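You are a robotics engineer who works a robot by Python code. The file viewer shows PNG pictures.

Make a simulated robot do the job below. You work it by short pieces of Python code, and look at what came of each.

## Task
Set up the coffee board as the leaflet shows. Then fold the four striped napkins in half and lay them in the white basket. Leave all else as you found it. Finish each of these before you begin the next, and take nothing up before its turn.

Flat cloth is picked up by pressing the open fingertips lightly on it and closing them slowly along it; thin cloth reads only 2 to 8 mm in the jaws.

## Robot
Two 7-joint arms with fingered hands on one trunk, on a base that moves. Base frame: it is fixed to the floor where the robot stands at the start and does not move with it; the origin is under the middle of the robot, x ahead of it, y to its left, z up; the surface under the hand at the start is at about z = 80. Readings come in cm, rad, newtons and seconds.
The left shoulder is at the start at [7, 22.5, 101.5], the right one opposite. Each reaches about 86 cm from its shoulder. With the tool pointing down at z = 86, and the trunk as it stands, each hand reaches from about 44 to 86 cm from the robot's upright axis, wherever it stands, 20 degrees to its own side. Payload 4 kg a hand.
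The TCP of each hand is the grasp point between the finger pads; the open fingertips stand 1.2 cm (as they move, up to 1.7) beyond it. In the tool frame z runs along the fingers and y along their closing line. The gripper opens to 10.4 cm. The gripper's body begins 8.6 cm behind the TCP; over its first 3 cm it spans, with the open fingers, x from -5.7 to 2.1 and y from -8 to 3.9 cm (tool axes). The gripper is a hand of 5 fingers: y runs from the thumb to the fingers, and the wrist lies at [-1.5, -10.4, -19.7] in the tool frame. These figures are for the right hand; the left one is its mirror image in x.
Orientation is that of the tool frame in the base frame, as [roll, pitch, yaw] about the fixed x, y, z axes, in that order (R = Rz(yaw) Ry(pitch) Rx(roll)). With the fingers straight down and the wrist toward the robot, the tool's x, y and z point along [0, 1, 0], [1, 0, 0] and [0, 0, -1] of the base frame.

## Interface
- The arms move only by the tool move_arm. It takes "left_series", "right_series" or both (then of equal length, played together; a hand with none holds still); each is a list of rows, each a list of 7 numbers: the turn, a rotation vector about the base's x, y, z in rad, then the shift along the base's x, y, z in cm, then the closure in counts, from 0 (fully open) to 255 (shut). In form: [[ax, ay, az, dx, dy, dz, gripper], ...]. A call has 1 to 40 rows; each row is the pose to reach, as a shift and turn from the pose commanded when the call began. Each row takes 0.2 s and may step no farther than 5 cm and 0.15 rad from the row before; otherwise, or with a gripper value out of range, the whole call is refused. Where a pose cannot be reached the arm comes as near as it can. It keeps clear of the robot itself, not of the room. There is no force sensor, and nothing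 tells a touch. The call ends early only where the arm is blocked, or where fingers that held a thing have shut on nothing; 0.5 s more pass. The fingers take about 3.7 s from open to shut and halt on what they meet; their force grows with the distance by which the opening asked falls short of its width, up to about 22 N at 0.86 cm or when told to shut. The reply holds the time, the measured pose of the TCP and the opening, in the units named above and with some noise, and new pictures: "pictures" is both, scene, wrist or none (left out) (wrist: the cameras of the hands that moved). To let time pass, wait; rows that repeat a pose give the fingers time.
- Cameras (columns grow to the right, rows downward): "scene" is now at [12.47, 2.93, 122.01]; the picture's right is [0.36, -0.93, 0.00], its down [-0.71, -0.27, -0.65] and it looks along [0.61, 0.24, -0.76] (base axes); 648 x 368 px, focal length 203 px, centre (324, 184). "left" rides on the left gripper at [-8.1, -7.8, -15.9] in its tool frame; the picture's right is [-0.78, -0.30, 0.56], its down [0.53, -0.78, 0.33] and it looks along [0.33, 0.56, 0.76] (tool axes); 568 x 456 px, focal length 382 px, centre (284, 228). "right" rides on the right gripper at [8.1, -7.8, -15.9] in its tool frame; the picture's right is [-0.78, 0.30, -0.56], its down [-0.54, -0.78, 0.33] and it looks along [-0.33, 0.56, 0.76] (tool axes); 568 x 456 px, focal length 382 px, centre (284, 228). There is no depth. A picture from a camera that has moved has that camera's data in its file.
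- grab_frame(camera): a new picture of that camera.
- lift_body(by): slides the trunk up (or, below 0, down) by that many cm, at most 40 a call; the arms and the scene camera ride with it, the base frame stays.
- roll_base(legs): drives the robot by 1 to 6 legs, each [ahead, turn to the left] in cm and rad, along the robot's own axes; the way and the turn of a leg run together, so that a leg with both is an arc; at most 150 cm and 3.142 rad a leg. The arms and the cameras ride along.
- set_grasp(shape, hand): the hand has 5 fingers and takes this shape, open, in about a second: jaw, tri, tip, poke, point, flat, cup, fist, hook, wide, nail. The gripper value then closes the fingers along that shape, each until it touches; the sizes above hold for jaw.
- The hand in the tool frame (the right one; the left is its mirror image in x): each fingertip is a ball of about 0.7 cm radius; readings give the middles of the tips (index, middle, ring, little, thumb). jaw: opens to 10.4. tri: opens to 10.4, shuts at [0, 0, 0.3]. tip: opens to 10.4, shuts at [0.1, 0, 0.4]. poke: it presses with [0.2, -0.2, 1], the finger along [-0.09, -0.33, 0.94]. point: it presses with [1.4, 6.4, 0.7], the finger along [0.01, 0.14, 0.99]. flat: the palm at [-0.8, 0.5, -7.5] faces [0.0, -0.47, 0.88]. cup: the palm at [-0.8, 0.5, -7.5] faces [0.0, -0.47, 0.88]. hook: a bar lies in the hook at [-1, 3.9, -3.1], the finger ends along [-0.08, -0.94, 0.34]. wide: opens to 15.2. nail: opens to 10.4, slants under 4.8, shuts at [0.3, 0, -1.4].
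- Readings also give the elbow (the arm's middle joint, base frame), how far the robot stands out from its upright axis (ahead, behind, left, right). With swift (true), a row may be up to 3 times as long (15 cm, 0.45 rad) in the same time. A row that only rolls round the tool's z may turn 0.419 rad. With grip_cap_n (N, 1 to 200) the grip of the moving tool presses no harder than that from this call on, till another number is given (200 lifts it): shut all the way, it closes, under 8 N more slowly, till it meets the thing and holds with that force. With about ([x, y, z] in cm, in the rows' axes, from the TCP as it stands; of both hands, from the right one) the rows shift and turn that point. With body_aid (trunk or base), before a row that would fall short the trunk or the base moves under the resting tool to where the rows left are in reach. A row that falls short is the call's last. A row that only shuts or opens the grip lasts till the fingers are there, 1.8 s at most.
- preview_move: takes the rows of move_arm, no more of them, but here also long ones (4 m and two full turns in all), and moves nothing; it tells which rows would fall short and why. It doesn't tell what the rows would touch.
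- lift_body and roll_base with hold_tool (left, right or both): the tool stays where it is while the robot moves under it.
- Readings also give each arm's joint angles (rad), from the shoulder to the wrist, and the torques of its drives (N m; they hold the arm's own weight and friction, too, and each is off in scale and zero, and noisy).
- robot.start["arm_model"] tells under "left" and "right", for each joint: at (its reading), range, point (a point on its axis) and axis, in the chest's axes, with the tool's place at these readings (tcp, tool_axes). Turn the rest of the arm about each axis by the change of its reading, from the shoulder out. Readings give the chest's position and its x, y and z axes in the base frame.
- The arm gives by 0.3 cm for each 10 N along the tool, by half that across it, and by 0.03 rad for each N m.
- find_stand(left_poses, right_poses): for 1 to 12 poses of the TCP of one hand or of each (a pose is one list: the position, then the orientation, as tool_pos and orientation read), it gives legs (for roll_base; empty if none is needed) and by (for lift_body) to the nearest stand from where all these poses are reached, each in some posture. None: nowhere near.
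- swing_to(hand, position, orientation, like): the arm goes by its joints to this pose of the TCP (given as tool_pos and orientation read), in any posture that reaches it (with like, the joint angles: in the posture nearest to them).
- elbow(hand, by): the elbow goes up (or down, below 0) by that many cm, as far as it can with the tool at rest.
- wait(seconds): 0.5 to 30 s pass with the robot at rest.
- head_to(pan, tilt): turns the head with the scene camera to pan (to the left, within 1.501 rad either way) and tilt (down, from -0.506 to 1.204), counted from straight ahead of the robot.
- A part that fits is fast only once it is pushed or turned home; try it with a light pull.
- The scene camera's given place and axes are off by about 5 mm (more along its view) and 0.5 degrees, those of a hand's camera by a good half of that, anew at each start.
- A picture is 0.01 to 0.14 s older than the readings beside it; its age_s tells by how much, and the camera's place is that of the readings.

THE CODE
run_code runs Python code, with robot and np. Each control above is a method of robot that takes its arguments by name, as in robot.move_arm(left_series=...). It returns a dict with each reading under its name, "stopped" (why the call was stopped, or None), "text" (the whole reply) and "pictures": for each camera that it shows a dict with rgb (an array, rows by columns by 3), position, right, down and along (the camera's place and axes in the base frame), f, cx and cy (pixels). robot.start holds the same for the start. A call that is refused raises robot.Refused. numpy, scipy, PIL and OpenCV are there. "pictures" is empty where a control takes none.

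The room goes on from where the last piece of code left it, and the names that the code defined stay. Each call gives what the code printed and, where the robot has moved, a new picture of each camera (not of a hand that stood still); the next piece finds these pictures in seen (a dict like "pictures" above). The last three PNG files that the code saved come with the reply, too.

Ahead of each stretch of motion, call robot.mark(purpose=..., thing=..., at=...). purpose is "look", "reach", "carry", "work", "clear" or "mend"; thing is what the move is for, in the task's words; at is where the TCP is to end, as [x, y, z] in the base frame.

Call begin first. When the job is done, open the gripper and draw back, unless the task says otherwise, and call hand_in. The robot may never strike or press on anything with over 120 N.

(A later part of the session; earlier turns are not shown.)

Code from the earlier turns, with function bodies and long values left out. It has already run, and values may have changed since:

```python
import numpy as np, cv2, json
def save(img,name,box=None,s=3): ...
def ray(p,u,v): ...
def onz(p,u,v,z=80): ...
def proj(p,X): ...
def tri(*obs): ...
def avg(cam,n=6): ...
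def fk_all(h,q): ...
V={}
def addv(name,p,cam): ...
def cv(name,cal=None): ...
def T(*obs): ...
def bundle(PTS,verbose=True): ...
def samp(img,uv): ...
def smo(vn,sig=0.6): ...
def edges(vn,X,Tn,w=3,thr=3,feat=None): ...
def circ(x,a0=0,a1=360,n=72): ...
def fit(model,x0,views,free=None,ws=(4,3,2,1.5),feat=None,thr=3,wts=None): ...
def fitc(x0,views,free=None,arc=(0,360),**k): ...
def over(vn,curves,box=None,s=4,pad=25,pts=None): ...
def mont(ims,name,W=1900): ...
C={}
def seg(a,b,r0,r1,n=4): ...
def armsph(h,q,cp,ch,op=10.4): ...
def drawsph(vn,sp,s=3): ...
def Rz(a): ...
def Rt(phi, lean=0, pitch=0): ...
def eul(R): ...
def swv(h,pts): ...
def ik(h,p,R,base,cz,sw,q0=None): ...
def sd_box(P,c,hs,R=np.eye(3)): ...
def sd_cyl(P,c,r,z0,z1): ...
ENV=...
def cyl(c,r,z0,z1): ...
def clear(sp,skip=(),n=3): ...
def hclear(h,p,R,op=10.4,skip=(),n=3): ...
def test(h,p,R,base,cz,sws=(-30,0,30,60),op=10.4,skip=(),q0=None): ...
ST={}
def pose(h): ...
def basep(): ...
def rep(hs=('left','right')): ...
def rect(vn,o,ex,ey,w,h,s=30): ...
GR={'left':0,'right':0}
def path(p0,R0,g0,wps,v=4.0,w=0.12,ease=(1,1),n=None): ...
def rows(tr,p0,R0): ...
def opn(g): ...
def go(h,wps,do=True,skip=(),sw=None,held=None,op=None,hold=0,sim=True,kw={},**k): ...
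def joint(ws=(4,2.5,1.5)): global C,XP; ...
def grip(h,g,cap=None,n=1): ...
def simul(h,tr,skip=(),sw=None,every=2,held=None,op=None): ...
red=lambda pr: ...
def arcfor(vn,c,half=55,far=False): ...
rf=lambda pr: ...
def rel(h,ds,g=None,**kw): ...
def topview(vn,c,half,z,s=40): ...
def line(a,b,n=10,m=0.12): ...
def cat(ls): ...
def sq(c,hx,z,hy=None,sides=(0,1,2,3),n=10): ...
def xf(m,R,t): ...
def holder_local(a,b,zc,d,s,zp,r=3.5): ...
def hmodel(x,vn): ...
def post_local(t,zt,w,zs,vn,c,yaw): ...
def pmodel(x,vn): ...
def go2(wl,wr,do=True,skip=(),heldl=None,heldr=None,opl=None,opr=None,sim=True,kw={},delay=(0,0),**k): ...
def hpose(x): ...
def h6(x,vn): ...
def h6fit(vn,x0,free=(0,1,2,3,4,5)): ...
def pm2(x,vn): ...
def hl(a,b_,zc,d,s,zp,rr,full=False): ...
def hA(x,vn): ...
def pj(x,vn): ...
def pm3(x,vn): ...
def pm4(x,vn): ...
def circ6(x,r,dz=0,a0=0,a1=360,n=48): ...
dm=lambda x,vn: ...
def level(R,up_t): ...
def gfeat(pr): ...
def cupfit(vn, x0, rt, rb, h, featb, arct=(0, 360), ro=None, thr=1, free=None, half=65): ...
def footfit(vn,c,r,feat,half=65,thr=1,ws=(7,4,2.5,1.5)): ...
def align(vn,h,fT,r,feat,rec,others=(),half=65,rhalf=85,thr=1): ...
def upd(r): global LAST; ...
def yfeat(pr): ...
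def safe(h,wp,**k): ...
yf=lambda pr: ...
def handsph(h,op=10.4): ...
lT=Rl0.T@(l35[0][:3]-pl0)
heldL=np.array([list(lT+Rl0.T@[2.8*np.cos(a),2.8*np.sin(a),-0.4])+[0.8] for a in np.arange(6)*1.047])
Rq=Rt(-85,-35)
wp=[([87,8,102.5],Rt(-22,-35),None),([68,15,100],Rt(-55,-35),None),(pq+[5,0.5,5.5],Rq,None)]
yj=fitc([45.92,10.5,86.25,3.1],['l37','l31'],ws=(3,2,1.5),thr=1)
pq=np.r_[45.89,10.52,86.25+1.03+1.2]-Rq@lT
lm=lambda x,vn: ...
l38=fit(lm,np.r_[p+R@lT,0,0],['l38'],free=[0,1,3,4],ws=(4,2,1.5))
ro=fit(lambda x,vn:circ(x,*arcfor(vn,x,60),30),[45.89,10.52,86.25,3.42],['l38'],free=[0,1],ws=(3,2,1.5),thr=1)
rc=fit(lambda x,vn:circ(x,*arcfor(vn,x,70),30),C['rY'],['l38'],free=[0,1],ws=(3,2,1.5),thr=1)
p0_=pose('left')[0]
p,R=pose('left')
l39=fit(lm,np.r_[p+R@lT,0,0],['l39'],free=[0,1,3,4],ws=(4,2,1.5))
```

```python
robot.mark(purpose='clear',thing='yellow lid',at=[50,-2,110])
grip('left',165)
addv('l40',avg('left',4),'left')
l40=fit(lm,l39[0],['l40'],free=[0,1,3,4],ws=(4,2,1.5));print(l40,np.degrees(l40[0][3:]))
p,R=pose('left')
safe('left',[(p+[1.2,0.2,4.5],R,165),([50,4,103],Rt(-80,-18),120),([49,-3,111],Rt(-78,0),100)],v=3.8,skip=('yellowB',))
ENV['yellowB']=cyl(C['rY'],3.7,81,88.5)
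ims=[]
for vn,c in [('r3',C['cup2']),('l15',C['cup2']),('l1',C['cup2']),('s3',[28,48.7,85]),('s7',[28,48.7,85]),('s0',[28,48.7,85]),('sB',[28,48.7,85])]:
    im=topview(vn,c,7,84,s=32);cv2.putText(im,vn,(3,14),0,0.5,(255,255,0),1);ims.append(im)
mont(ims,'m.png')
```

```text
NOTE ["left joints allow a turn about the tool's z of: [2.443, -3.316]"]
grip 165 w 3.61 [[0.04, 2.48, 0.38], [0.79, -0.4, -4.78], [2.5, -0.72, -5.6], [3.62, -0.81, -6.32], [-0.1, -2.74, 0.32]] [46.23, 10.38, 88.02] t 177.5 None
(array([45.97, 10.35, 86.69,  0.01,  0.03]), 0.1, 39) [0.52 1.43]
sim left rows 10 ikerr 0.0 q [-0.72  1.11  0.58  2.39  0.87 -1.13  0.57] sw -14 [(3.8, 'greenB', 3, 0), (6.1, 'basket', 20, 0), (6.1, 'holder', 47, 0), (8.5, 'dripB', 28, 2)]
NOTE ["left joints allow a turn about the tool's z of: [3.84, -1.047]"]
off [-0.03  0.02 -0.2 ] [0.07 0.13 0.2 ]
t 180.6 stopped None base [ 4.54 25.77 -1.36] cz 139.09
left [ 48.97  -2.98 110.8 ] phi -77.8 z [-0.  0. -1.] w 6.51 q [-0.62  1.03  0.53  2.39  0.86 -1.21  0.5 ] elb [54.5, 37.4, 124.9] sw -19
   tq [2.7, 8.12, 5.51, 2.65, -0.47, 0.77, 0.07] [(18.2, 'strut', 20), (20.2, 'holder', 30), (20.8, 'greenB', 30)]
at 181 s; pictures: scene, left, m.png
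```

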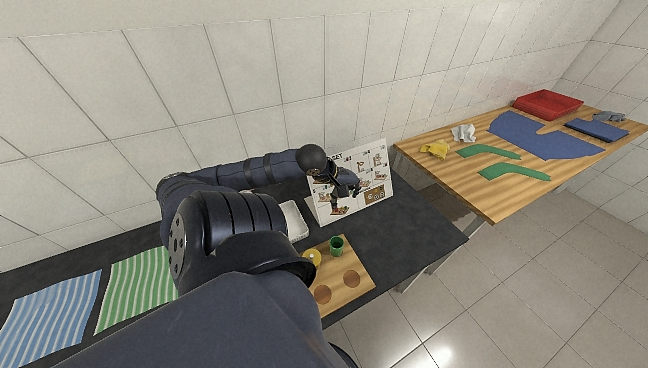

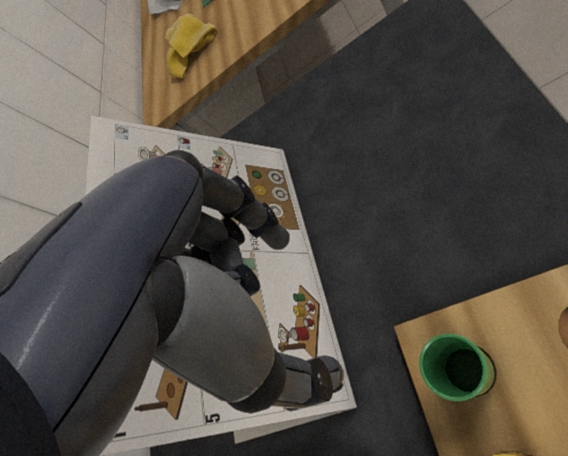

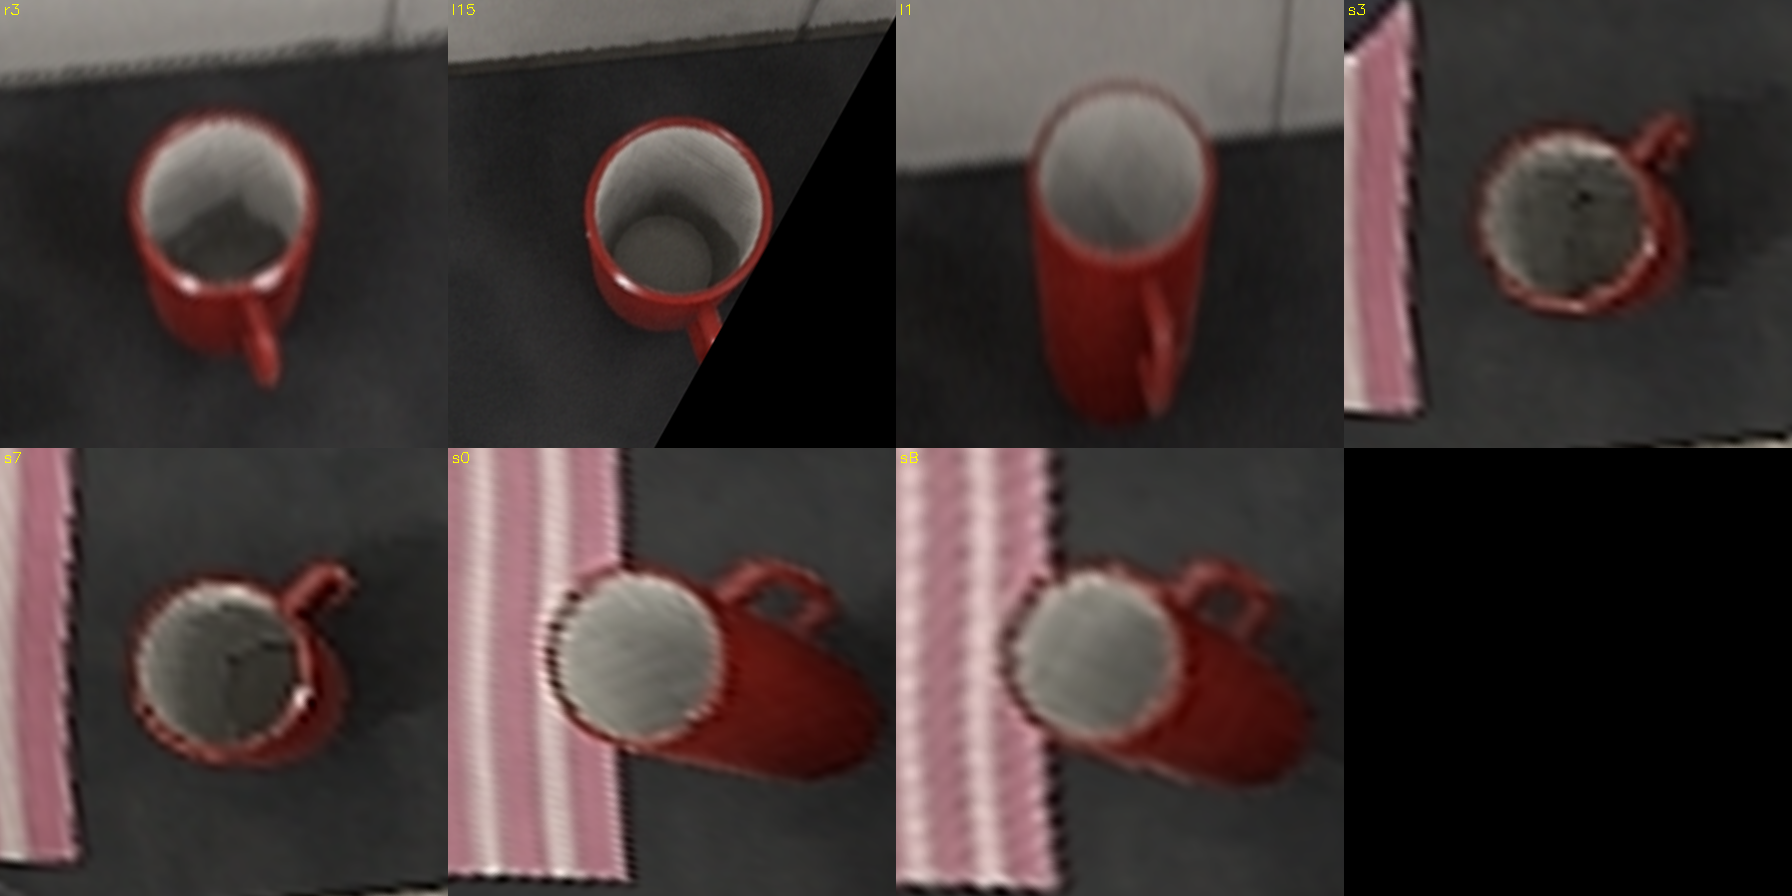

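```python
def scan(h,p,R,base,cz,q0s,op=8,skip=(),sws=(-60,-30,0,30,60,90)):
    o=[]
    for sw in sws:
        best=None
        for q0 in q0s:
            q,e,s=ik(h,np.array(p,float),R,base,cz,sw,q0)
            if e<0.02 and abs(s-sw)<3: best=q;break
        if best is not None:
            c=clear(armsph(h,best,[base[0],base[1],cz],base[2],op),skip+('table','board'))[0]
            o.append(f'   sw{sw} {best} {c}')
    print('\n'.join(o) if o else '   none')
qR=[[0.5,0.6,-1,1.6,-1.5,1.0,-1.5],[0.3,0.5,0.3,1.6,-0.3,1.0,0.0],[1.2,0.8,-1.7,1.6,-2.4,0.8,-2.2]]
for hd in (0.6,):
    bb=(4.55,25.77,hd)
    for nm,pp_,ph,c in [('sau2',[66.9,49.6,81.3],20,139),('sau1',[45.4,49.6,81.3],5,139),('S1',[33.8,10.5,82.7],15,139),('S2',[34.9,-1.5,82.7],5,139),('cup2',[87.8,29.7,83.6],55,120),('S1c',[33.8,10.5,85.5],43,139),('cup1',[28,48.7,83.6],85,139),('S2c',[34.9,-1.5,85.5],-48,139)]:
        print(hd,nm,ph);scan('right',pp_,Rt(ph),bb,c,qR,skip=(nm,))
```

```text
0.6 sau2 20
   sw-60 [ 0.61  0.08 -0.64  0.72 -0.1  -0.76  0.92] (4.3, 'basket', 20)
   sw-30 [ 0.75  0.19 -1.15  0.72  0.19 -0.75  1.19] (4.3, 'basket', 20)
   sw0 [ 0.93  0.21 -1.68  0.72 -2.67  0.69 -1.68] (4.3, 'basket', 20)
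   sw30 [ 1.1   0.15 -2.2   0.72 -2.39  0.58 -1.42] (4.3, 'basket', 20)
0.6 sau1 5
   sw-60 [ 0.36  0.1  -1.07  1.28 -0.29 -1.37  1.61] (-1.6, 'holder', 55)
   sw-30 [ 0.65  0.18 -1.54  1.28  0.07 -1.41  1.93] (0.3, 'holder', 55)
   sw0 [ 0.95  0.11 -2.01  1.28 -2.72  1.33 -0.89] (3.3, 'holder', 54)
   sw30 [ 1.19 -0.07 -2.45  1.28 -2.4   1.15 -0.61] (6.3, 'holder', 54)
0.6 S1 15
   sw0 [-0.05  1.1  -1.57  2.04 -0.69 -1.28  2.23] (1.4, 'yellowB', 8)
   sw30 [ 0.67  0.9  -2.49  2.04 -0.49 -1.53  2.62] (1.4, 'yellowB', 8)
0.6 S2 5
   sw0 [-0.97 -0.18  0.6   1.94 -2.38  0.44  2.69] (2.3, 'greenB', 2)
0.6 cup2 55
   sw-60 [ 1.01  0.51 -0.28  0.51 -2.19  1.05  2.33] (2.2, 'wall', 18)
   sw-30 [ 1.09  0.62 -0.83  0.51 -1.71  0.92  2.39] (2.2, 'wall', 18)
   sw0 [ 1.24  0.68 -1.42  0.51 -1.19  0.79  2.37] (2.2, 'wall', 18)
   sw30 [ 1.39  0.66 -2.03  0.51 -0.59  0.68  2.25] (2.2, 'wall', 18)
0.6 S1c 43
   sw-30 [-0.82 -0.38  0.65  2.11 -2.24  0.94  1.9 ] (2.9, 'pot', 2)
   sw0 [-1.03  0.01  0.32  2.11 -2.33  0.58  2.35] (2.9, 'pot', 2)
0.6 cup1 85
   sw-60 [ 0.21  0.33 -1.19  1.71  0.09 -0.87  0.38] (1.1, 'holder', 54)
   sw-30 [ 0.61  0.38 -1.7   1.71  0.07 -0.84  0.91] (1.1, 'holder', 53)
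   sw0 [ 0.98  0.24 -2.17  1.71  0.02 -0.82  1.46] (1.7, 'holder', 53)
   sw30 [ 1.24 -0.02 -2.55  1.71 -0.03 -0.82  2.  ] (3.2, 'holder', 52)
0.6 S2c -48
   sw-30 [-0.88 -0.34  0.49  2.13  2.71  0.85 -2.  ] (4.8, 'holder', 47)
   sw0 [-1.03  0.08  0.19  2.13  2.64  1.07 -1.49] (4.8, 'holder', 47)
   sw30 [-1.05  0.52 -0.08  2.13  2.7   1.28 -1.04] (4.8, 'holder', 47)
   sw60 [-0.89  0.95 -0.48  2.13  2.84  1.46 -0.59] (4.8, 'holder', 47)
at 181 s; pictures: none, as the robot has not moved
```

```python
qLs=[[0.3,0.6,0.0,1.8,0.5,-1.3,0.3],[0.5,0.3,-1.2,1.8,0,-1.5,1.2],[0.6,0.8,-0.5,1.2,1.5,-0.8,0.8]]
for bb in [(4.5,4,-0.25),(1,6,-0.3)]:
    for nm,pp_,ph,c in [('sau2',[66.9,49.6,81.3],10,133),('sau1',[45.4,49.6,81.3],0,133),('S1',[33.8,10.5,82.7],-5,133),('S2',[34.9,-1.5,82.7],-5,133),('cup2',[87.8,29.7,83.6],-20,118),('S1c',[33.8,10.5,85.5],-32,133),('cup1',[28,48.7,83.6],50,133),('S2c',[34.9,-1.5,85.5],-83,133)]:
        print(bb,nm,ph);scan('left',pp_,Rt(ph),bb,c,qLs,skip=(nm,),sws=(-70,-40,-10,20))
```

```text
(4.5, 4, -0.25) sau2 10
   sw-70 [ 0.2   0.46  0.51  1.09  0.45 -0.88 -0.27] (2.0, 'holder', 58)
   sw-40 [ 0.11  0.71  0.11  1.09  0.67 -0.73  0.06] (7.3, 'basket', 27)
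   sw-10 [ 0.16  0.97 -0.39  1.09  0.83 -0.54  0.4 ] (7.3, 'basket', 27)
   sw20 [ 0.54  1.16 -1.18  1.09  0.88 -0.33  0.84] (7.3, 'basket', 27)
(4.5, 4, -0.25) sau1 0
   sw-70 [-0.23  0.1   1.    1.68  0.69 -1.16 -0.8 ] (4.5, 'holder', 47)
   sw-40 [-0.52  0.35  0.7   1.68  0.85 -0.87 -0.46] (4.5, 'holder', 47)
   sw-10 [-0.75  0.67  0.45  1.68  0.89 -0.56 -0.07] (4.5, 'holder', 47)
   sw20 [-0.94  1.02  0.22  1.68  0.54 -0.28  0.68] (4.5, 'holder', 47)
(4.5, 4, -0.25) S1 -5
   sw-70 [-0.23  0.63 -0.98  2.18 -0.49 -1.35  1.35] (1.7, 'yellowB', 2)
   sw-40 [ 0.34  0.76 -1.62  2.18 -0.33 -1.54  1.79] (1.7, 'yellowB', 2)
   sw-10 [ 0.88  0.59 -2.24  2.18 -0.1  -1.64  2.25] (1.7, 'yellowB', 2)
(4.5, 4, -0.25) S2 -5
   sw-70 [ 0.12  0.34 -1.26  1.95 -0.42 -1.57  1.42] (2.8, 'greenB', 2)
   sw-40 [ 0.57  0.37 -1.74  1.95 -0.12 -1.7   1.85] (-0.7, 'holder', 61)
   sw-10 [ 0.97  0.21 -2.17  1.95  0.21 -1.67  2.3 ] (2.8, 'greenB', 2)
   sw20 [ 1.27 -0.08 -2.51  1.95  0.5  -1.52  2.72] (2.8, 'greenB', 2)
(4.5, 4, -0.25) cup2 -20
   none
(4.5, 4, -0.25) S1c -32
   sw-70 [-0.53  0.54 -0.53  2.3  -0.17 -0.99  0.51] (1.2, 'holder', 43)
   sw-40 [-0.1   0.87 -1.06  2.3  -0.26 -1.1   1.06] (1.2, 'holder', 43)
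   sw-10 [ 0.64  0.91 -1.89  2.3  -0.28 -1.23  1.57] (1.2, 'holder', 43)
   sw20 [ 1.17  0.63 -2.51  2.3  -0.23 -1.36  2.07] (1.2, 'holder', 43)
(4.5, 4, -0.25) cup1 50
   none
(4.5, 4, -0.25) S2c -83
   sw-70 [-0.1   0.36 -0.65  2.06  0.52 -1.17 -0.49] (1.4, 'holder', 53)
   sw-40 [ 0.29  0.64 -1.14  2.06  0.54 -0.93 -0.03] (1.3, 'dripB', 55)
   sw-10 [ 0.84  0.69 -1.78  2.06  0.4  -0.72  0.54] (3.3, 'holder', 53)
   sw20 [ 1.3   0.48 -2.33  2.06  0.06 -0.61  1.28] (4.1, 'greenB', 20)
(1, 6, -0.3) sau2 10
   sw-70 [ 0.25  0.49  0.49  1.01  0.43 -0.85 -0.23] (3.1, 'holder', 58)
   sw-40 [ 0.17  0.72  0.07  1.01  0.66 -0.71  0.09] (7.3, 'basket', 27)
   sw-10 [ 0.24  0.96 -0.45  1.01  0.85 -0.53  0.41] (7.3, 'basket', 27)
   sw20 [ 0.6   1.13 -1.23  1.01  0.95 -0.33  0.8 ] (7.3, 'basket', 27)
(1, 6, -0.3) sau1 0
   sw-70 [-0.22  0.12  0.96  1.67  0.65 -1.12 -0.71] (4.5, 'holder', 47)
   sw-40 [-0.5   0.38  0.66  1.67  0.8  -0.85 -0.35] (4.5, 'holder', 47)
   sw-10 [-0.72  0.7   0.41  1.67  0.81 -0.56  0.07] (4.5, 'holder', 47)
   sw20 [-0.89  1.06  0.18  1.67  0.44 -0.31  0.84] (4.5, 'holder', 47)
(1, 6, -0.3) S1 -5
   sw-70 [-0.25  0.54 -0.84  2.14 -0.45 -1.33  1.24] (1.7, 'yellowB', 2)
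   sw-40 [ 0.25  0.74 -1.42  2.14 -0.29 -1.5   1.68] (1.7, 'yellowB', 2)
   sw-10 [ 0.83  0.66 -2.07  2.14 -0.07 -1.58  2.15] (1.7, 'yellowB', 2)
   sw20 [ 1.2   0.35 -2.54  2.14  0.16 -1.56  2.62] (1.7, 'yellowB', 2)
(1, 6, -0.3) S2 -5
   sw-70 [ 0.11  0.3  -1.13  1.9  -0.4  -1.54  1.36] (2.8, 'greenB', 2)
   sw-40 [ 0.54  0.38 -1.6   1.9  -0.1  -1.65  1.78] (0.1, 'holder', 61)
   sw-10 [ 0.96  0.27 -2.07  1.9   0.22 -1.62  2.21] (2.8, 'greenB', 2)
   sw20 [ 1.28  0.01 -2.44  1.9   0.5  -1.47  2.62] (2.8, 'greenB', 2)
(1, 6, -0.3) cup2 -20
   none
(1, 6, -0.3) S1c -32
   sw-70 [-0.46  0.46 -0.47  2.25 -0.11 -1.03  0.45] (1.2, 'holder', 43)
   sw-40 [-0.09  0.81 -0.95  2.25 -0.18 -1.1   1.  ] (1.2, 'holder', 43)
   sw-10 [ 0.61  0.92 -1.75  2.25 -0.2  -1.2   1.52] (1.2, 'holder', 43)
   sw20 [ 1.18  0.68 -2.43  2.25 -0.16 -1.28  2.02] (1.2, 'holder', 43)
(1, 6, -0.3) cup1 50
   none
(1, 6, -0.3) S2c -83
   sw-70 [-0.04  0.32 -0.59  1.98  0.55 -1.19 -0.51] (1.5, 'holder', 53)
   sw-40 [ 0.3   0.61 -1.06  1.98  0.6  -0.94 -0.08] (1.3, 'dripB', 55)
   sw-10 [ 0.83  0.69 -1.69  1.98  0.51 -0.69  0.45] (3.2, 'holder', 53)
   sw20 [ 1.3   0.52 -2.28  1.98  0.16 -0.54  1.19] (4.1, 'greenB', 20)
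at 181 s; pictures: none, as the robot has not moved
```

```python
qN=[[0.3,0.6,0.0,1.8,0.5,-1.3,0.3],[0.5,0.3,-1.2,1.8,0,-1.5,1.2],[0.6,0.8,-0.5,1.2,1.5,-0.8,0.8],[-0.5,0.6,0.5,1.6,0.8,-0.8,-0.5]]
for bb in [(0,62,-0.05)]:
    for nm,pp_,ph,c,hd in [('sau2',[66.9,49.6,81.3],0,133,0),('sau1',[45.4,49.6,81.3],-10,133,0),('S1',[33.8,10.5,82.7],0,133,0),('S1',[33.8,10.5,82.7],-20,133,0),('S2',[34.9,-1.5,82.7],-20,133,0),('cup2',[87.8,29.7,83.6],-20,116,0.65),('cup2',[87.8,29.7,83.6],-20,116,0.9),('S2c',[34.9,-1.5,85.5],-32,133,0),('cup1',[28,48.7,83.6],20,133,0),('S1c',[33.8,10.5,85.5],-113,133,0),('cup1',[28,48.7,83.6],70,133,0),('S2c',[34.9,-1.5,85.5],-63,133,0)]:
        print(nm,ph,hd);scan('right',pp_,Rt(ph),(bb[0],bb[1],bb[2]+hd),c,qN,skip=(nm,),sws=(-70,-40,-10,20))
```

```text
sau2 0 0
   sw-70 [ 0.66 -0.01 -0.5   0.8   0.04 -0.8   0.44] (3.5, 'basket', 20)
   sw-40 [ 0.79  0.14 -1.    0.8   0.31 -0.76  0.73] (3.3, 'holder', 57)
   sw-10 [ 0.98  0.2  -1.52  0.8   0.58 -0.67  1.01] (3.5, 'basket', 20)
   sw20 [ 1.18  0.16 -2.04  0.8   0.83 -0.54  1.29] (3.5, 'basket', 20)
sau1 -10 0
   sw-70 [ 0.07  0.25 -0.66  1.73 -0.24 -1.2   0.88] (7.5, 'basket', 19)
   sw-40 [ 0.39  0.49 -1.13  1.73 -0.06 -1.26  1.31] (5.4, 'holder', 55)
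   sw-10 [ 0.83  0.55 -1.71  1.73  0.13 -1.24  1.74] (3.2, 'holder', 55)
   sw20 [ 1.23  0.39 -2.25  1.73  0.31 -1.15  2.17] (5.9, 'holder', 55)
S1 0 0
   sw-70 [-0.16  0.21  0.77  1.65  0.73 -1.22 -0.84] (1.5, 'yellowB', 2)
   sw-40 [-0.39  0.51  0.48  1.65  0.93 -0.93 -0.54] (1.5, 'yellowB', 2)
   sw-10 [-0.56  0.86  0.22  1.65  1.05 -0.6  -0.23] (1.5, 'yellowB', 2)
   sw20 [-0.59  1.23 -0.12  1.65  0.9  -0.26  0.31] (1.5, 'yellowB', 2)
S1 -20 0
   sw-70 [-0.21  0.15  0.71  1.75  0.49 -1.08 -0.41] (1.7, 'holder', 47)
   sw-40 [-0.43  0.48  0.43  1.75  0.57 -0.87  0.02] (1.7, 'holder', 47)
   sw-10 [-0.57  0.85  0.16  1.75  0.52 -0.65  0.54] (1.7, 'holder', 47)
   sw20 [-0.55  1.24 -0.21  1.75  0.22 -0.49  1.26] (1.7, 'holder', 47)
S2 -20 0
   sw-70 [-0.03  0.39  0.83  1.34  0.65 -1.07 -0.63] (2.8, 'greenB', 2)
   sw-40 [-0.25  0.64  0.52  1.34  0.88 -0.84 -0.34] (2.8, 'greenB', 2)
   sw-10 [-0.41  0.93  0.21  1.34  1.06 -0.56 -0.05] (2.8, 'greenB', 2)
   sw20 [-0.41  1.24 -0.22  1.34  1.11 -0.26  0.34] (2.8, 'greenB', 2)
cup2 -20 0.65
   sw-70 [ 0.83  0.82  0.2   0.6   0.21 -1.03  0.23] (0.8, 'holder', 62)
   sw-40 [ 0.84  0.97 -0.31  0.6   0.61 -0.96  0.4 ] (0.4, 'holder', 62)
   sw-10 [ 1.01  1.09 -0.96  0.6   1.02 -0.85  0.54] (2.4, 'wall', 2)
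   sw20 [ 1.34  1.12 -1.76  0.6   1.47 -0.7   0.61] (2.4, 'wall', 2)
cup2 -20 0.9
   sw-70 [ 0.35  0.98  0.76  0.76  0.26 -1.09  0.14] (2.4, 'wall', 2)
   sw-40 [ 0.13  1.13  0.46  0.76  0.64 -1.    0.35] (0.5, 'holder', 62)
   sw-10 [-0.02  1.31  0.11  0.76  1.03 -0.86  0.52] (2.4, 'wall', 2)
   sw20 [ 0.3   1.49 -0.7   0.76  1.44 -0.67  0.61] (2.4, 'wall', 2)
S2c -32 0
   sw-70 [-0.05  0.36  0.81  1.49  0.48 -1.1  -0.31] (3.6, 'greenB', 2)
   sw-40 [-0.29  0.63  0.53  1.49  0.66 -0.9   0.05] (3.6, 'greenB', 2)
   sw-10 [-0.48  0.95  0.26  1.49  0.75 -0.66  0.45] (3.6, 'greenB', 2)
   sw20 [-0.56  1.29 -0.06  1.49  0.65 -0.42  1.  ] (3.6, 'greenB', 2)
cup1 20 0
   sw-70 [-0.44  0.5  -0.55  2.2  -0.08 -0.95  0.38] (6.7, 'sau1', 10)
   sw-40 [-0.03  0.81 -1.07  2.2  -0.19 -1.02  0.95] (6.7, 'sau1', 10)
   sw-10 [ 0.65  0.86 -1.85  2.2  -0.23 -1.12  1.49] (6.7, 'sau1', 10)
   sw20 [ 1.15  0.61 -2.47  2.2  -0.22 -1.23  1.99] (6.7, 'sau1', 10)
S1c -113 0
   sw-70 [-0.01  0.28  0.27  1.7  -0.38 -1.8   1.56] (-3.3, 'holder', 44)
   sw-40 [-0.05  0.66 -0.08  1.7   0.06 -1.86  1.97] (-3.3, 'holder', 44)
   sw-10 [ 0.13  1.02 -0.58  1.7   0.49 -1.75  2.37] (-3.3, 'holder', 44)
   sw20 [ 0.91  1.2  -1.65  1.7   0.85 -1.5   2.69] (-3.3, 'holder', 44)
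cup1 70 0
   sw-70 [-0.37  0.29 -0.21  2.08  0.73 -1.29 -1.01] (6.5, 'holder', 46)
   sw-40 [-0.18  0.7  -0.59  2.08  0.81 -0.96 -0.64] (6.5, 'holder', 46)
   sw-10 [ 0.35  0.97 -1.28  2.08  0.72 -0.63 -0.17] (6.5, 'holder', 46)
   sw20 [ 1.08  0.9  -2.17  2.08  0.21 -0.4   0.69] (6.5, 'holder', 46)
S2c -63 0
   sw-70 [-0.05  0.33  0.67  1.57  0.02 -1.14  0.44] (5.6, 'holder', 47)
   sw-40 [-0.25  0.64  0.38  1.57  0.2  -1.1   0.86] (5.6, 'holder', 47)
   sw-10 [-0.37  0.98  0.09  1.57  0.35 -0.99  1.28] (5.6, 'holder', 47)
   sw20 [-0.21  1.34 -0.45  1.57  0.45 -0.84  1.72] (5.6, 'holder', 47)
at 181 s; pictures: none, as the robot has not moved
```

```python
ENV['yellowB']=lambda P:np.minimum(sd_cyl(P,[45.9,10.45],3.65,81,86.8),sd_cyl(P,[45.9,10.45],0.9,81,88.5))
robot.mark(purpose='reach',thing='first saucer',at=[45.4,49.6,81.4])
b,cz=basep();d=np.array([1.2,55])-b[:2];hd=np.arctan2(-d[1],-d[0])
upd(robot.roll_base(legs=[[0,float(hd-b[2])],[-float(np.linalg.norm(d)),0],[0,float(-0.05-hd)]]))
upd(robot.head_to(pan=-0.2,tilt=1.05));rep()
addv('s12',avg('scene',6),'scene');addv('r11',avg('right',4),'right');addv('l41',avg('left',4),'left')
save(V['s12']['rgb'],'s.png',s=3)
upd(robot.set_grasp(shape='wide',hand='right'));GR['right']=0;print(ST['right_fingertips'],ST['right_gripper_width'])
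```

```text
t 188.3 stopped None base [ 1.23 54.97 -0.05] cz 139.1
left [ 40.58  90.35 110.88] phi -3.0 z [-0. -0. -1.] w 6.51 q [-0.62  1.03  0.53  2.39  0.86 -1.21  0.5 ] elb [3.0, 106.2, 124.9] sw -20
   tq [2.23, 8.38, 5.65, 2.54, -0.42, 0.68, 0.07] [(30.0, 'table', 5), (43.4, 'wall', 2), (44.4, 'sau1', 5)]
right [ 43.73   6.42 113.71] phi -10.5 z [ 0.  0. -1.] w 7.02 q [ 1.42  1.68 -1.62  2.04 -2.04  0.84 -2.46] elb [3.5, -0.7, 139.2] sw 7
   tq [4.15, 2.27, 9.83, -1.05, -0.17, -0.52, 0.14] [(16.6, 'dripB', 30), (16.6, 'holder', 30), (23.7, 'greenB', 11)]
[[0.7, 8.17, -1.39], [-1.15, 8.12, -1.23], [-2.8, 7.88, -1.39], [-4.56, 6.98, -2.86], [0.01, -8.33, -1.4]] 15.13
at 189 s; pictures: scene, right, left, s.png
```

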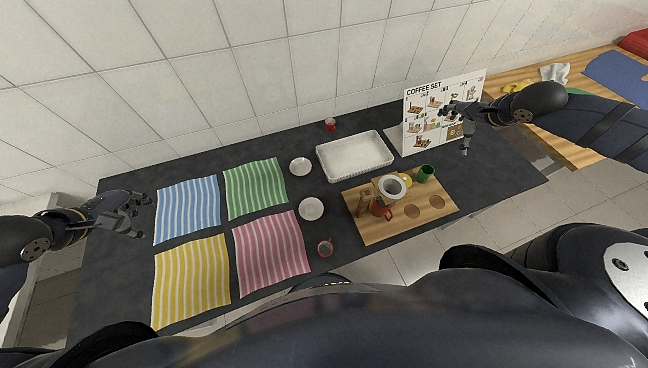

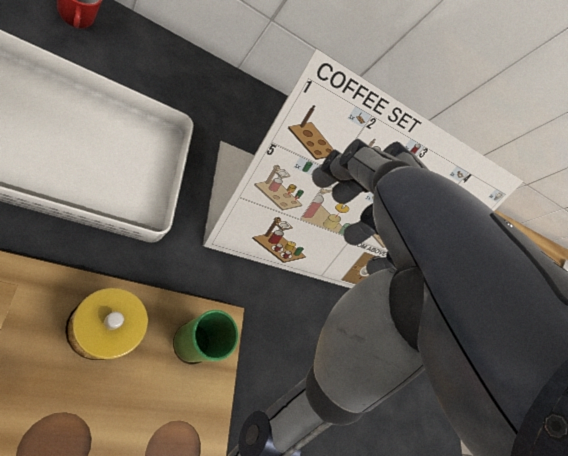

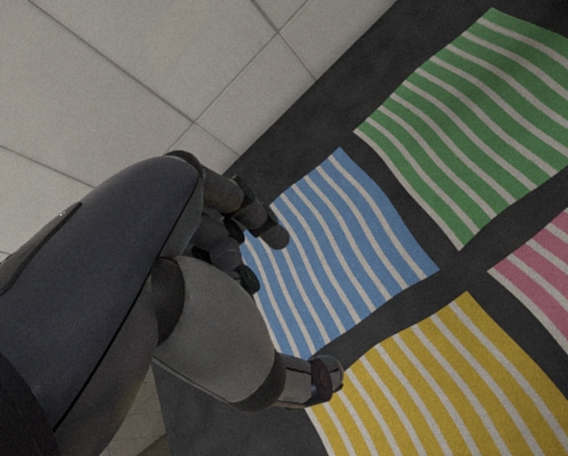

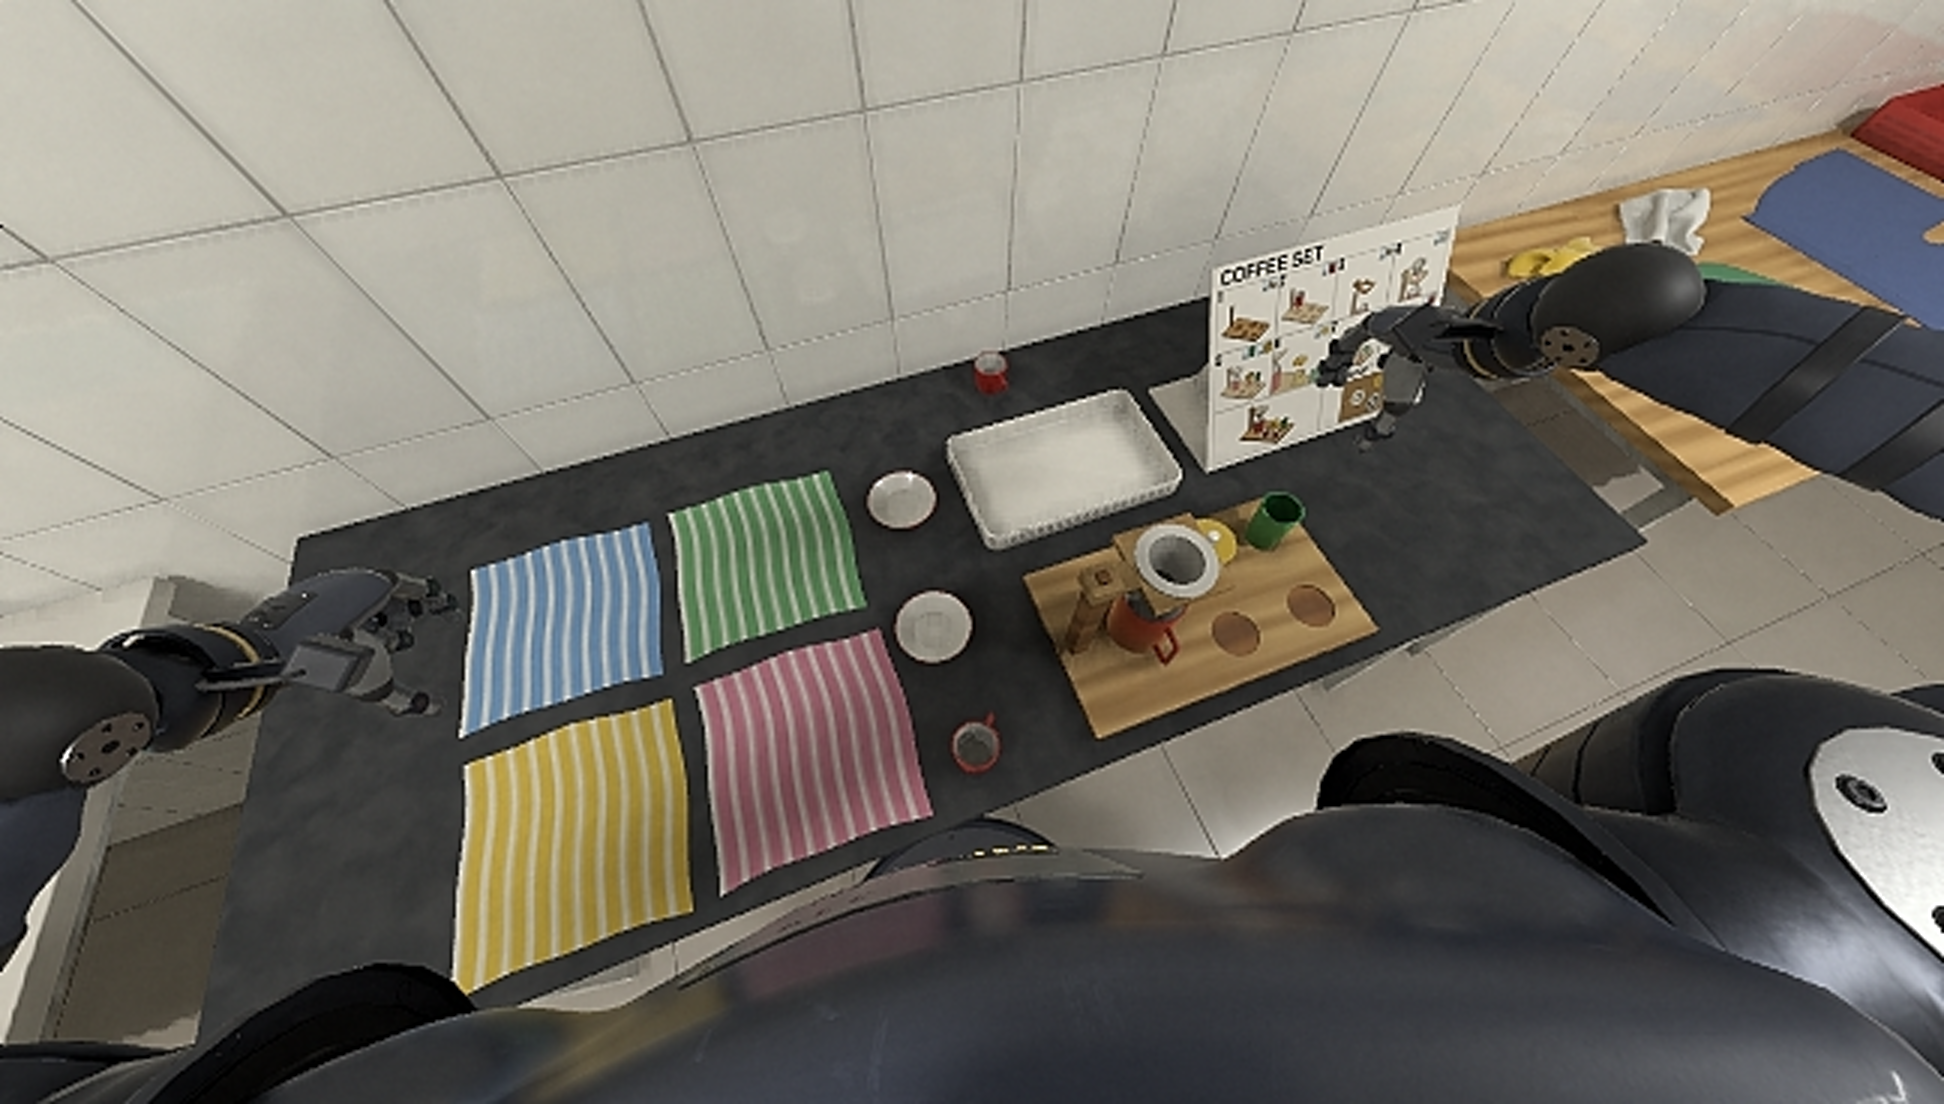

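```python
b,cz=basep();q0=np.array(ST['right_joint angles'])
for pre,ph in [([47,47,108],-5),([52,40,108],-10),([58,30,106],-20)]:
  for sw in (-30,0,20):
    qn,e,s=ik('right',np.array(pre,float),Rt(ph),b,cz,sw,[0.8,0.6,-1.2,1.9,0.4,-1.5,1.4])
    if e>0.05: continue
    dev=0;cl=(99,);zmin=999
    for t in np.linspace(0,1,15):
        q=q0+(qn-q0)*t;pp_=Rz(b[2])@fk_all('right',q)[0]+[b[0],b[1],cz];a=pose('right')[0];u=(pre-a)/np.linalg.norm(pre-a)
        dev=max(dev,np.linalg.norm((pp_-a)-u*((pp_-a)@u)));cl=min(cl,clear(armsph('right',q,[b[0],b[1],cz],b[2],13))[0]);zmin=min(zmin,pp_[2])
    print(pre,round(s),qn,'dev',round(dev,1),cl,round(zmin,1))
for nm,pp_,ph,c in [('sau2',[66.9,49.6,81.3],5,133),('sau1',[45.4,49.6,81.3],-5,139),('sau1',[45.4,49.6,81.3],-20,139),('S1',[33.8,10.5,82.7],62,139),('S2',[34.9,-1.5,82.7],-15,133)]:
    print(nm,ph);scan('right',pp_,Rt(ph),b,c,qN,skip=(nm,),sws=(-70,-40,-10,20),op=12)
```

```text
[47, 47, 108] -30 [ 0.86  0.49 -1.23  2.13  0.37 -1.74  1.33] dev 28.2 (12.2, 'holder', 30) 108.0
[47, 47, 108] 0 [ 1.37  0.52 -1.76  2.13  0.63 -1.52  1.74] dev 25.6 (13.0, 'holder', 30) 108.0
[47, 47, 108] 20 [ 1.68  0.42 -2.08  2.13  0.74 -1.32  1.99] dev 23.4 (13.7, 'holder', 30) 108.0
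[52, 40, 108] -30 [ 0.81  0.6  -1.06  2.03  0.4  -1.63  1.2 ] dev 28.6 (10.3, 'holder', 30) 108.0
[52, 40, 108] 0 [ 1.34  0.69 -1.68  2.03  0.64 -1.4   1.6 ] dev 24.6 (10.3, 'holder', 30) 108.0
[52, 40, 108] 20 [ 1.69  0.6  -2.09  2.03  0.75 -1.21  1.84] dev 21.5 (10.3, 'holder', 30) 108.0
[58, 30, 106] -30 [ 0.76  0.68 -0.9   1.81  0.41 -1.49  1.11] dev 29.9 (10.0, 'holder', 30) 106.0
[58, 30, 106] 0 [ 1.27  0.81 -1.6   1.81  0.66 -1.27  1.48] dev 23.9 (10.0, 'holder', 30) 106.0
[58, 30, 106] 20 [ 1.63  0.74 -2.08  1.81  0.77 -1.08  1.71] dev 19.8 (10.0, 'holder', 30) 106.0
sau2 5
   sw-70 [ 0.67 -0.1  -0.6   0.76  0.01 -0.79  0.48] (1.9, 'holder', 58)
   sw-40 [ 0.81  0.03 -1.09  0.76  0.3  -0.76  0.76] (2.0, 'holder', 57)
   sw-10 [ 0.99  0.07 -1.58  0.76  0.58 -0.68  1.03] (3.5, 'basket', 21)
   sw20 [ 1.17  0.02 -2.08  0.76  0.85 -0.55  1.29] (3.5, 'basket', 21)
sau1 -5
   sw-70 [ 0.15  0.17 -0.88  1.48 -0.33 -1.07  1.05] (4.7, 'basket', 21)
   sw-40 [ 0.47  0.32 -1.36  1.48 -0.12 -1.15  1.45] (4.0, 'holder', 55)
   sw-10 [ 0.82  0.31 -1.87  1.48  0.1  -1.16  1.84] (3.5, 'holder', 55)
   sw20 [ 1.12  0.13 -2.33  1.48  0.3  -1.08  2.23] (4.7, 'basket', 21)
sau1 -20
   sw-70 [ 0.2   0.12 -0.94  1.42 -0.4  -1.24  1.34] (4.1, 'basket', 21)
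   sw-40 [ 0.51  0.25 -1.41  1.42 -0.11 -1.33  1.69] (4.1, 'basket', 21)
   sw-10 [ 0.84  0.22 -1.9   1.42  0.2  -1.32  2.05] (4.1, 'basket', 21)
   sw20 [ 1.13  0.05 -2.35  1.42  0.48 -1.2   2.4 ] (4.1, 'basket', 21)
S1 62
   sw-70 [-0.02  0.3   0.62  1.29  0.88 -1.62 -1.82] (1.6, 'pot', 2)
   sw-40 [-0.16  0.58  0.25  1.29  1.28 -1.34 -1.67] (1.6, 'pot', 2)
   sw-10 [-0.17  0.88 -0.17  1.29  1.68 -1.02 -1.64] (1.6, 'pot', 2)
   sw20 [ 0.1   1.15 -0.83  1.29  2.2  -0.72 -1.8 ] (1.6, 'pot', 2)
S2 -15
   sw-70 [-0.13  0.25  0.8   1.59  0.63 -1.12 -0.63] (1.8, 'greenB', 2)
   sw-40 [-0.37  0.53  0.51  1.59  0.8  -0.87 -0.29] (1.8, 'greenB', 2)
   sw-10 [-0.54  0.87  0.24  1.59  0.87 -0.58  0.1 ] (1.8, 'greenB', 2)
   sw20 [-0.59  1.23 -0.1   1.59  0.63 -0.31  0.76] (1.8, 'greenB', 2)
at 189 s; pictures: none, as the robot has not moved
```

```python
pre=np.array([48,46,106.]);Rs=Rt(-15)
qn,e,s=ik('right',pre,Rs,b,cz,15,[1.4,0.6,-1.8,1.9,0.6,-1.4,1.7]);print(qn,e,s)
try:
    upd(robot.swing_to(hand='right',position=pre.tolist(),orientation=eul(Rs),like=qn.tolist()));rep(['right'])
    addv('r12',avg('right',6),'right')
except robot.Refused as ex: print('refused',ex)
```

```text
[ 1.57  0.42 -2.02  2.05  0.73 -1.44  2.06] 2.4773348542209317e-11 14.999999994718198
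t 194.8 stopped None base [ 1.25 54.98 -0.05] cz 139.12
right [ 48.1   46.04 106.01] phi -15.0 z [ 0.  0. -1.] w 15.18 q [ 1.51  0.44 -1.96  2.05  0.7  -1.47  2.01] elb [36.8, 18.1, 136.5] sw 11
   tq [12.54, 0.57, 8.48, -0.51, -0.52, -0.35, 0.05] [(14.1, 'holder', 30), (14.8, 'post', 30), (19.7, 'dripB', 23)]
at 195 s; pictures: scene, right
```

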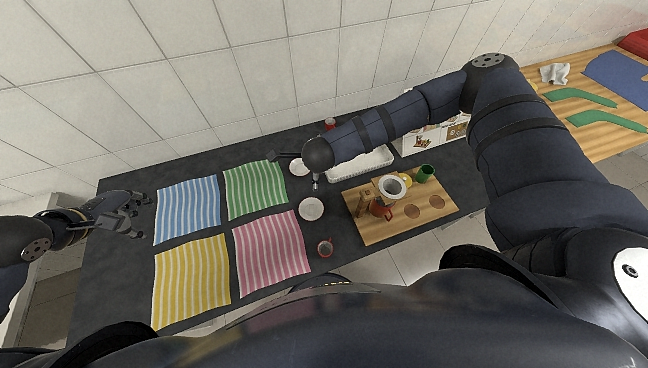

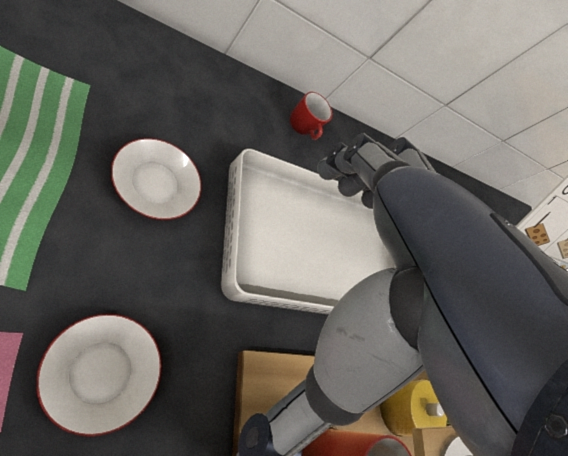

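```python
def opn(g,h='right'): return (15.15 if ST[h+'_shape']=='wide' else 10.4)*(1-g/255)
ps=np.r_[C['sau1'][:2],81.4]-Rs@[-0.35,0,0]
safe('right',[(ps+[0,0,10],Rs,50),(ps+[0,0,3.5],Rs,50)],v=3.5,op=12)
print(ST['right_fingertips'],ST['right_gripper_width'])
addv('r13',avg('right',6),'right')
s1_=fitc(C['sau1'],['r13'],free=[0,1],ws=(4,2,1.5));print(s1_)
print(fitc(C['sau1'],['r13','r12','r9','l1'],ws=(3,2,1.5)))
so=fitc(C['sau1']+[0,0,-0.05,0.2],['r13','r12'],free=[2,3],ws=(2,1.5),feat=lambda pr:pr[...,0]-pr[...,1]*0);print('outer',so)
mont([over('r13',[circ(s1_[0],n=48)[0]],s=5,pad=20)],'m.png')
```

```text
sim right rows 9 ikerr 0.0 q [ 1.12  0.16 -2.2   1.56  0.39 -1.27  2.23] sw 11 [(2.4, 'sau1', 11, 8), (3.9, 'table', 11, 8), (5.3, 'basket', 23, 8), (11.2, 'cup1', 30, 4)]
NOTE ["right joints allow a turn about the tool's z of: [1.92, -6.283]"]
off [-0.04  0.01  0.01] [0.02 0.09 0.  ]
t 197.0 stopped None base [ 1.24 54.99 -0.05] cz 139.19
right [45.45 49.97 84.91] phi -15.0 z [-0.  0. -1.] w 12.35 q [ 1.03  0.22 -2.07  1.56  0.32 -1.3   2.12] elb [34.1, 25.2, 121.6] sw 2
   tq [10.31, -0.96, 6.76, 1.56, -0.56, -0.27, 0.15] [(2.5, 'sau1', 11), (3.9, 'table', 11), (5.2, 'basket', 23)]
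[[0.58, 6.83, -0.31], [-1.08, 6.85, -0.04], [-2.79, 6.91, -0.48], [-4.24, 6.69, -2.48], [-0.08, -6.78, -0.36]] 12.35
(array([45.37, 49.5 , 81.68,  5.13]), 0.4, 49)
(array([45.43, 49.66, 81.57,  5.12]), 0.16, 230)
outer (array([45.4 , 49.62, 81.62,  5.21]), 0.33, 33)
at 197 s; pictures: scene, right, m.png
```

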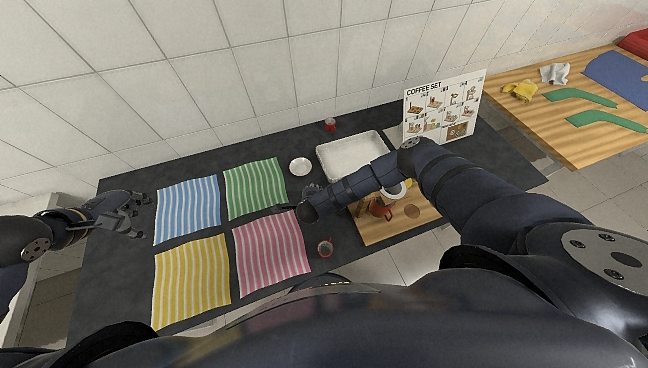

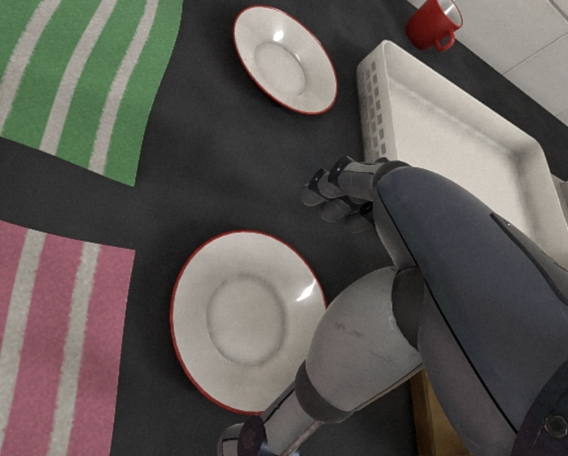

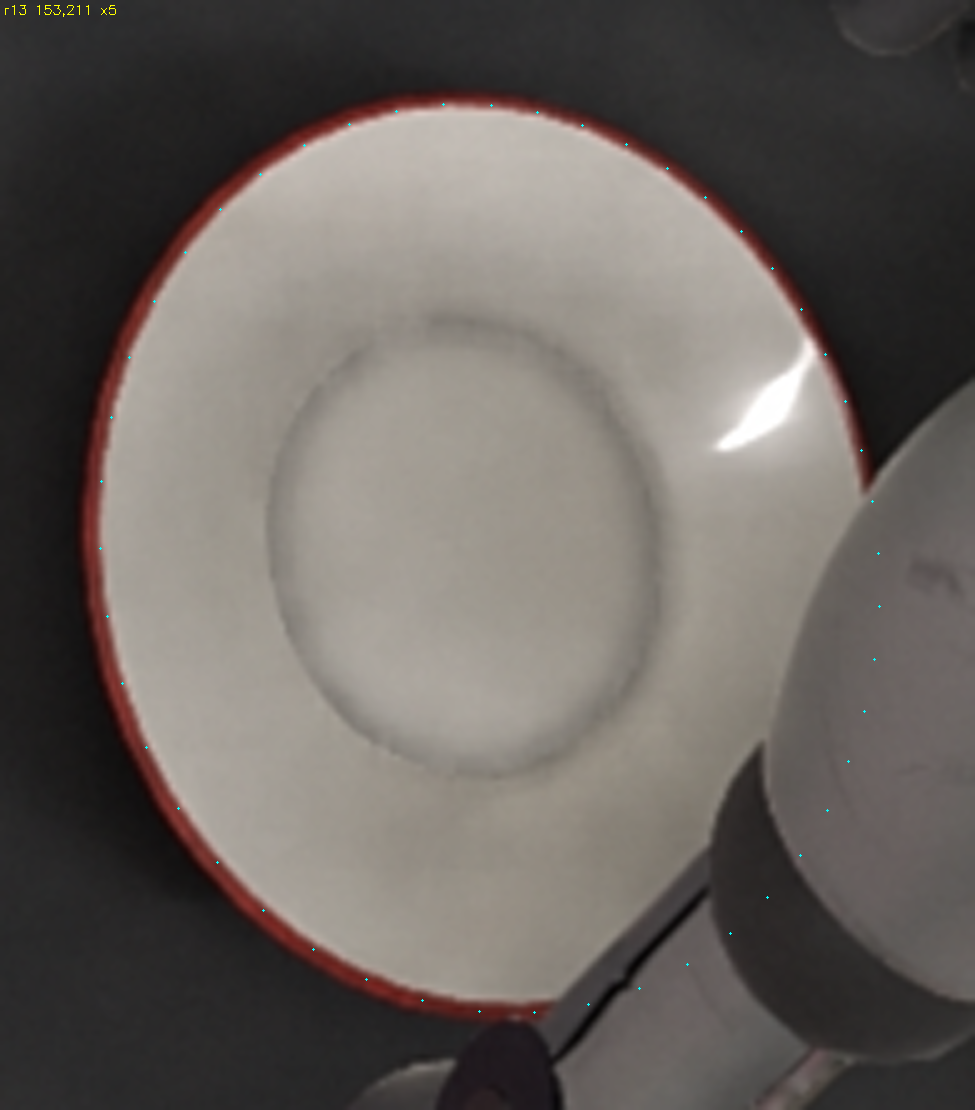

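```python
ps=np.r_[45.42,49.62,81.48]-Rs@[-0.35,0,0]
safe('right',[(ps,Rs,50)],v=1.4,op=12,skip=('sau1',))
grip('right',255,cap=7)
addv('r14',avg('right',6),'right');ps0,Rs0=pose('right')
def sm(x,vn):
    a=np.degrees(np.arctan2(*(cv(vn)['position']-x[:3])[[1,0]]))
    return cat([circ6(x,5.11,0,a-150,a+30,48),circ6(x,2.55,-1.0,a-180,a+60,1)])
s14=fit(sm,[45.42,49.62,81.6,0,0],['r14'],free=[0,1,3,4],ws=(6,4,2,1.5));print(s14,np.degrees(s14[0][3:]))
mont([over('r14',[sm(s14[0],'r14')[0]],box=[130,130,470,456],s=4)],'m.png')
```

```text
sim right rows 5 ikerr 0.0 q [ 0.97  0.18 -2.09  1.43  0.28 -1.23  2.14] sw 2 [(0.5, 'table', 11, 4), (4.4, 'basket', 21, 4), (5.8, 'holder', 55, 4)]
NOTE ["right joints allow a turn about the tool's z of: [1.571, -3.142]"]
off [-0.04  0.03 -0.04] [0.02 0.09 0.  ]
t 198.4 stopped None base [ 1.23 54.99 -0.05] cz 139.09
right [45.47 49.99 81.44] phi -15.0 z [-0.  0. -1.] w 12.35 q [ 0.93  0.2  -2.03  1.44  0.24 -1.25  2.09] elb [32.4, 25.8, 118.9] sw -1
   tq [10.73, -0.49, 6.1, 2.54, -0.54, -0.44, 0.08] [(0.5, 'table', 11), (0.6, 'sau1', 29), (4.4, 'basket', 21)]
NOTE ["right joints allow a turn about the tool's z of: [1.571, -3.142]"]
grip 255 w 9.41 [[0.72, 5.74, 0.26], [-1.13, 5.22, 0.41], [-2.8, 5.05, 0.07], [-4.32, 5.18, -1.68], [0.0, -5.78, 0.17]] [45.52, 49.99, 81.53] t 200.3 None
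(array([45.41, 49.43, 81.6 ,  0.  ,  0.  ]), 0.07, 49) [0.07 0.19]
at 200 s; pictures: scene, right, m.png
```

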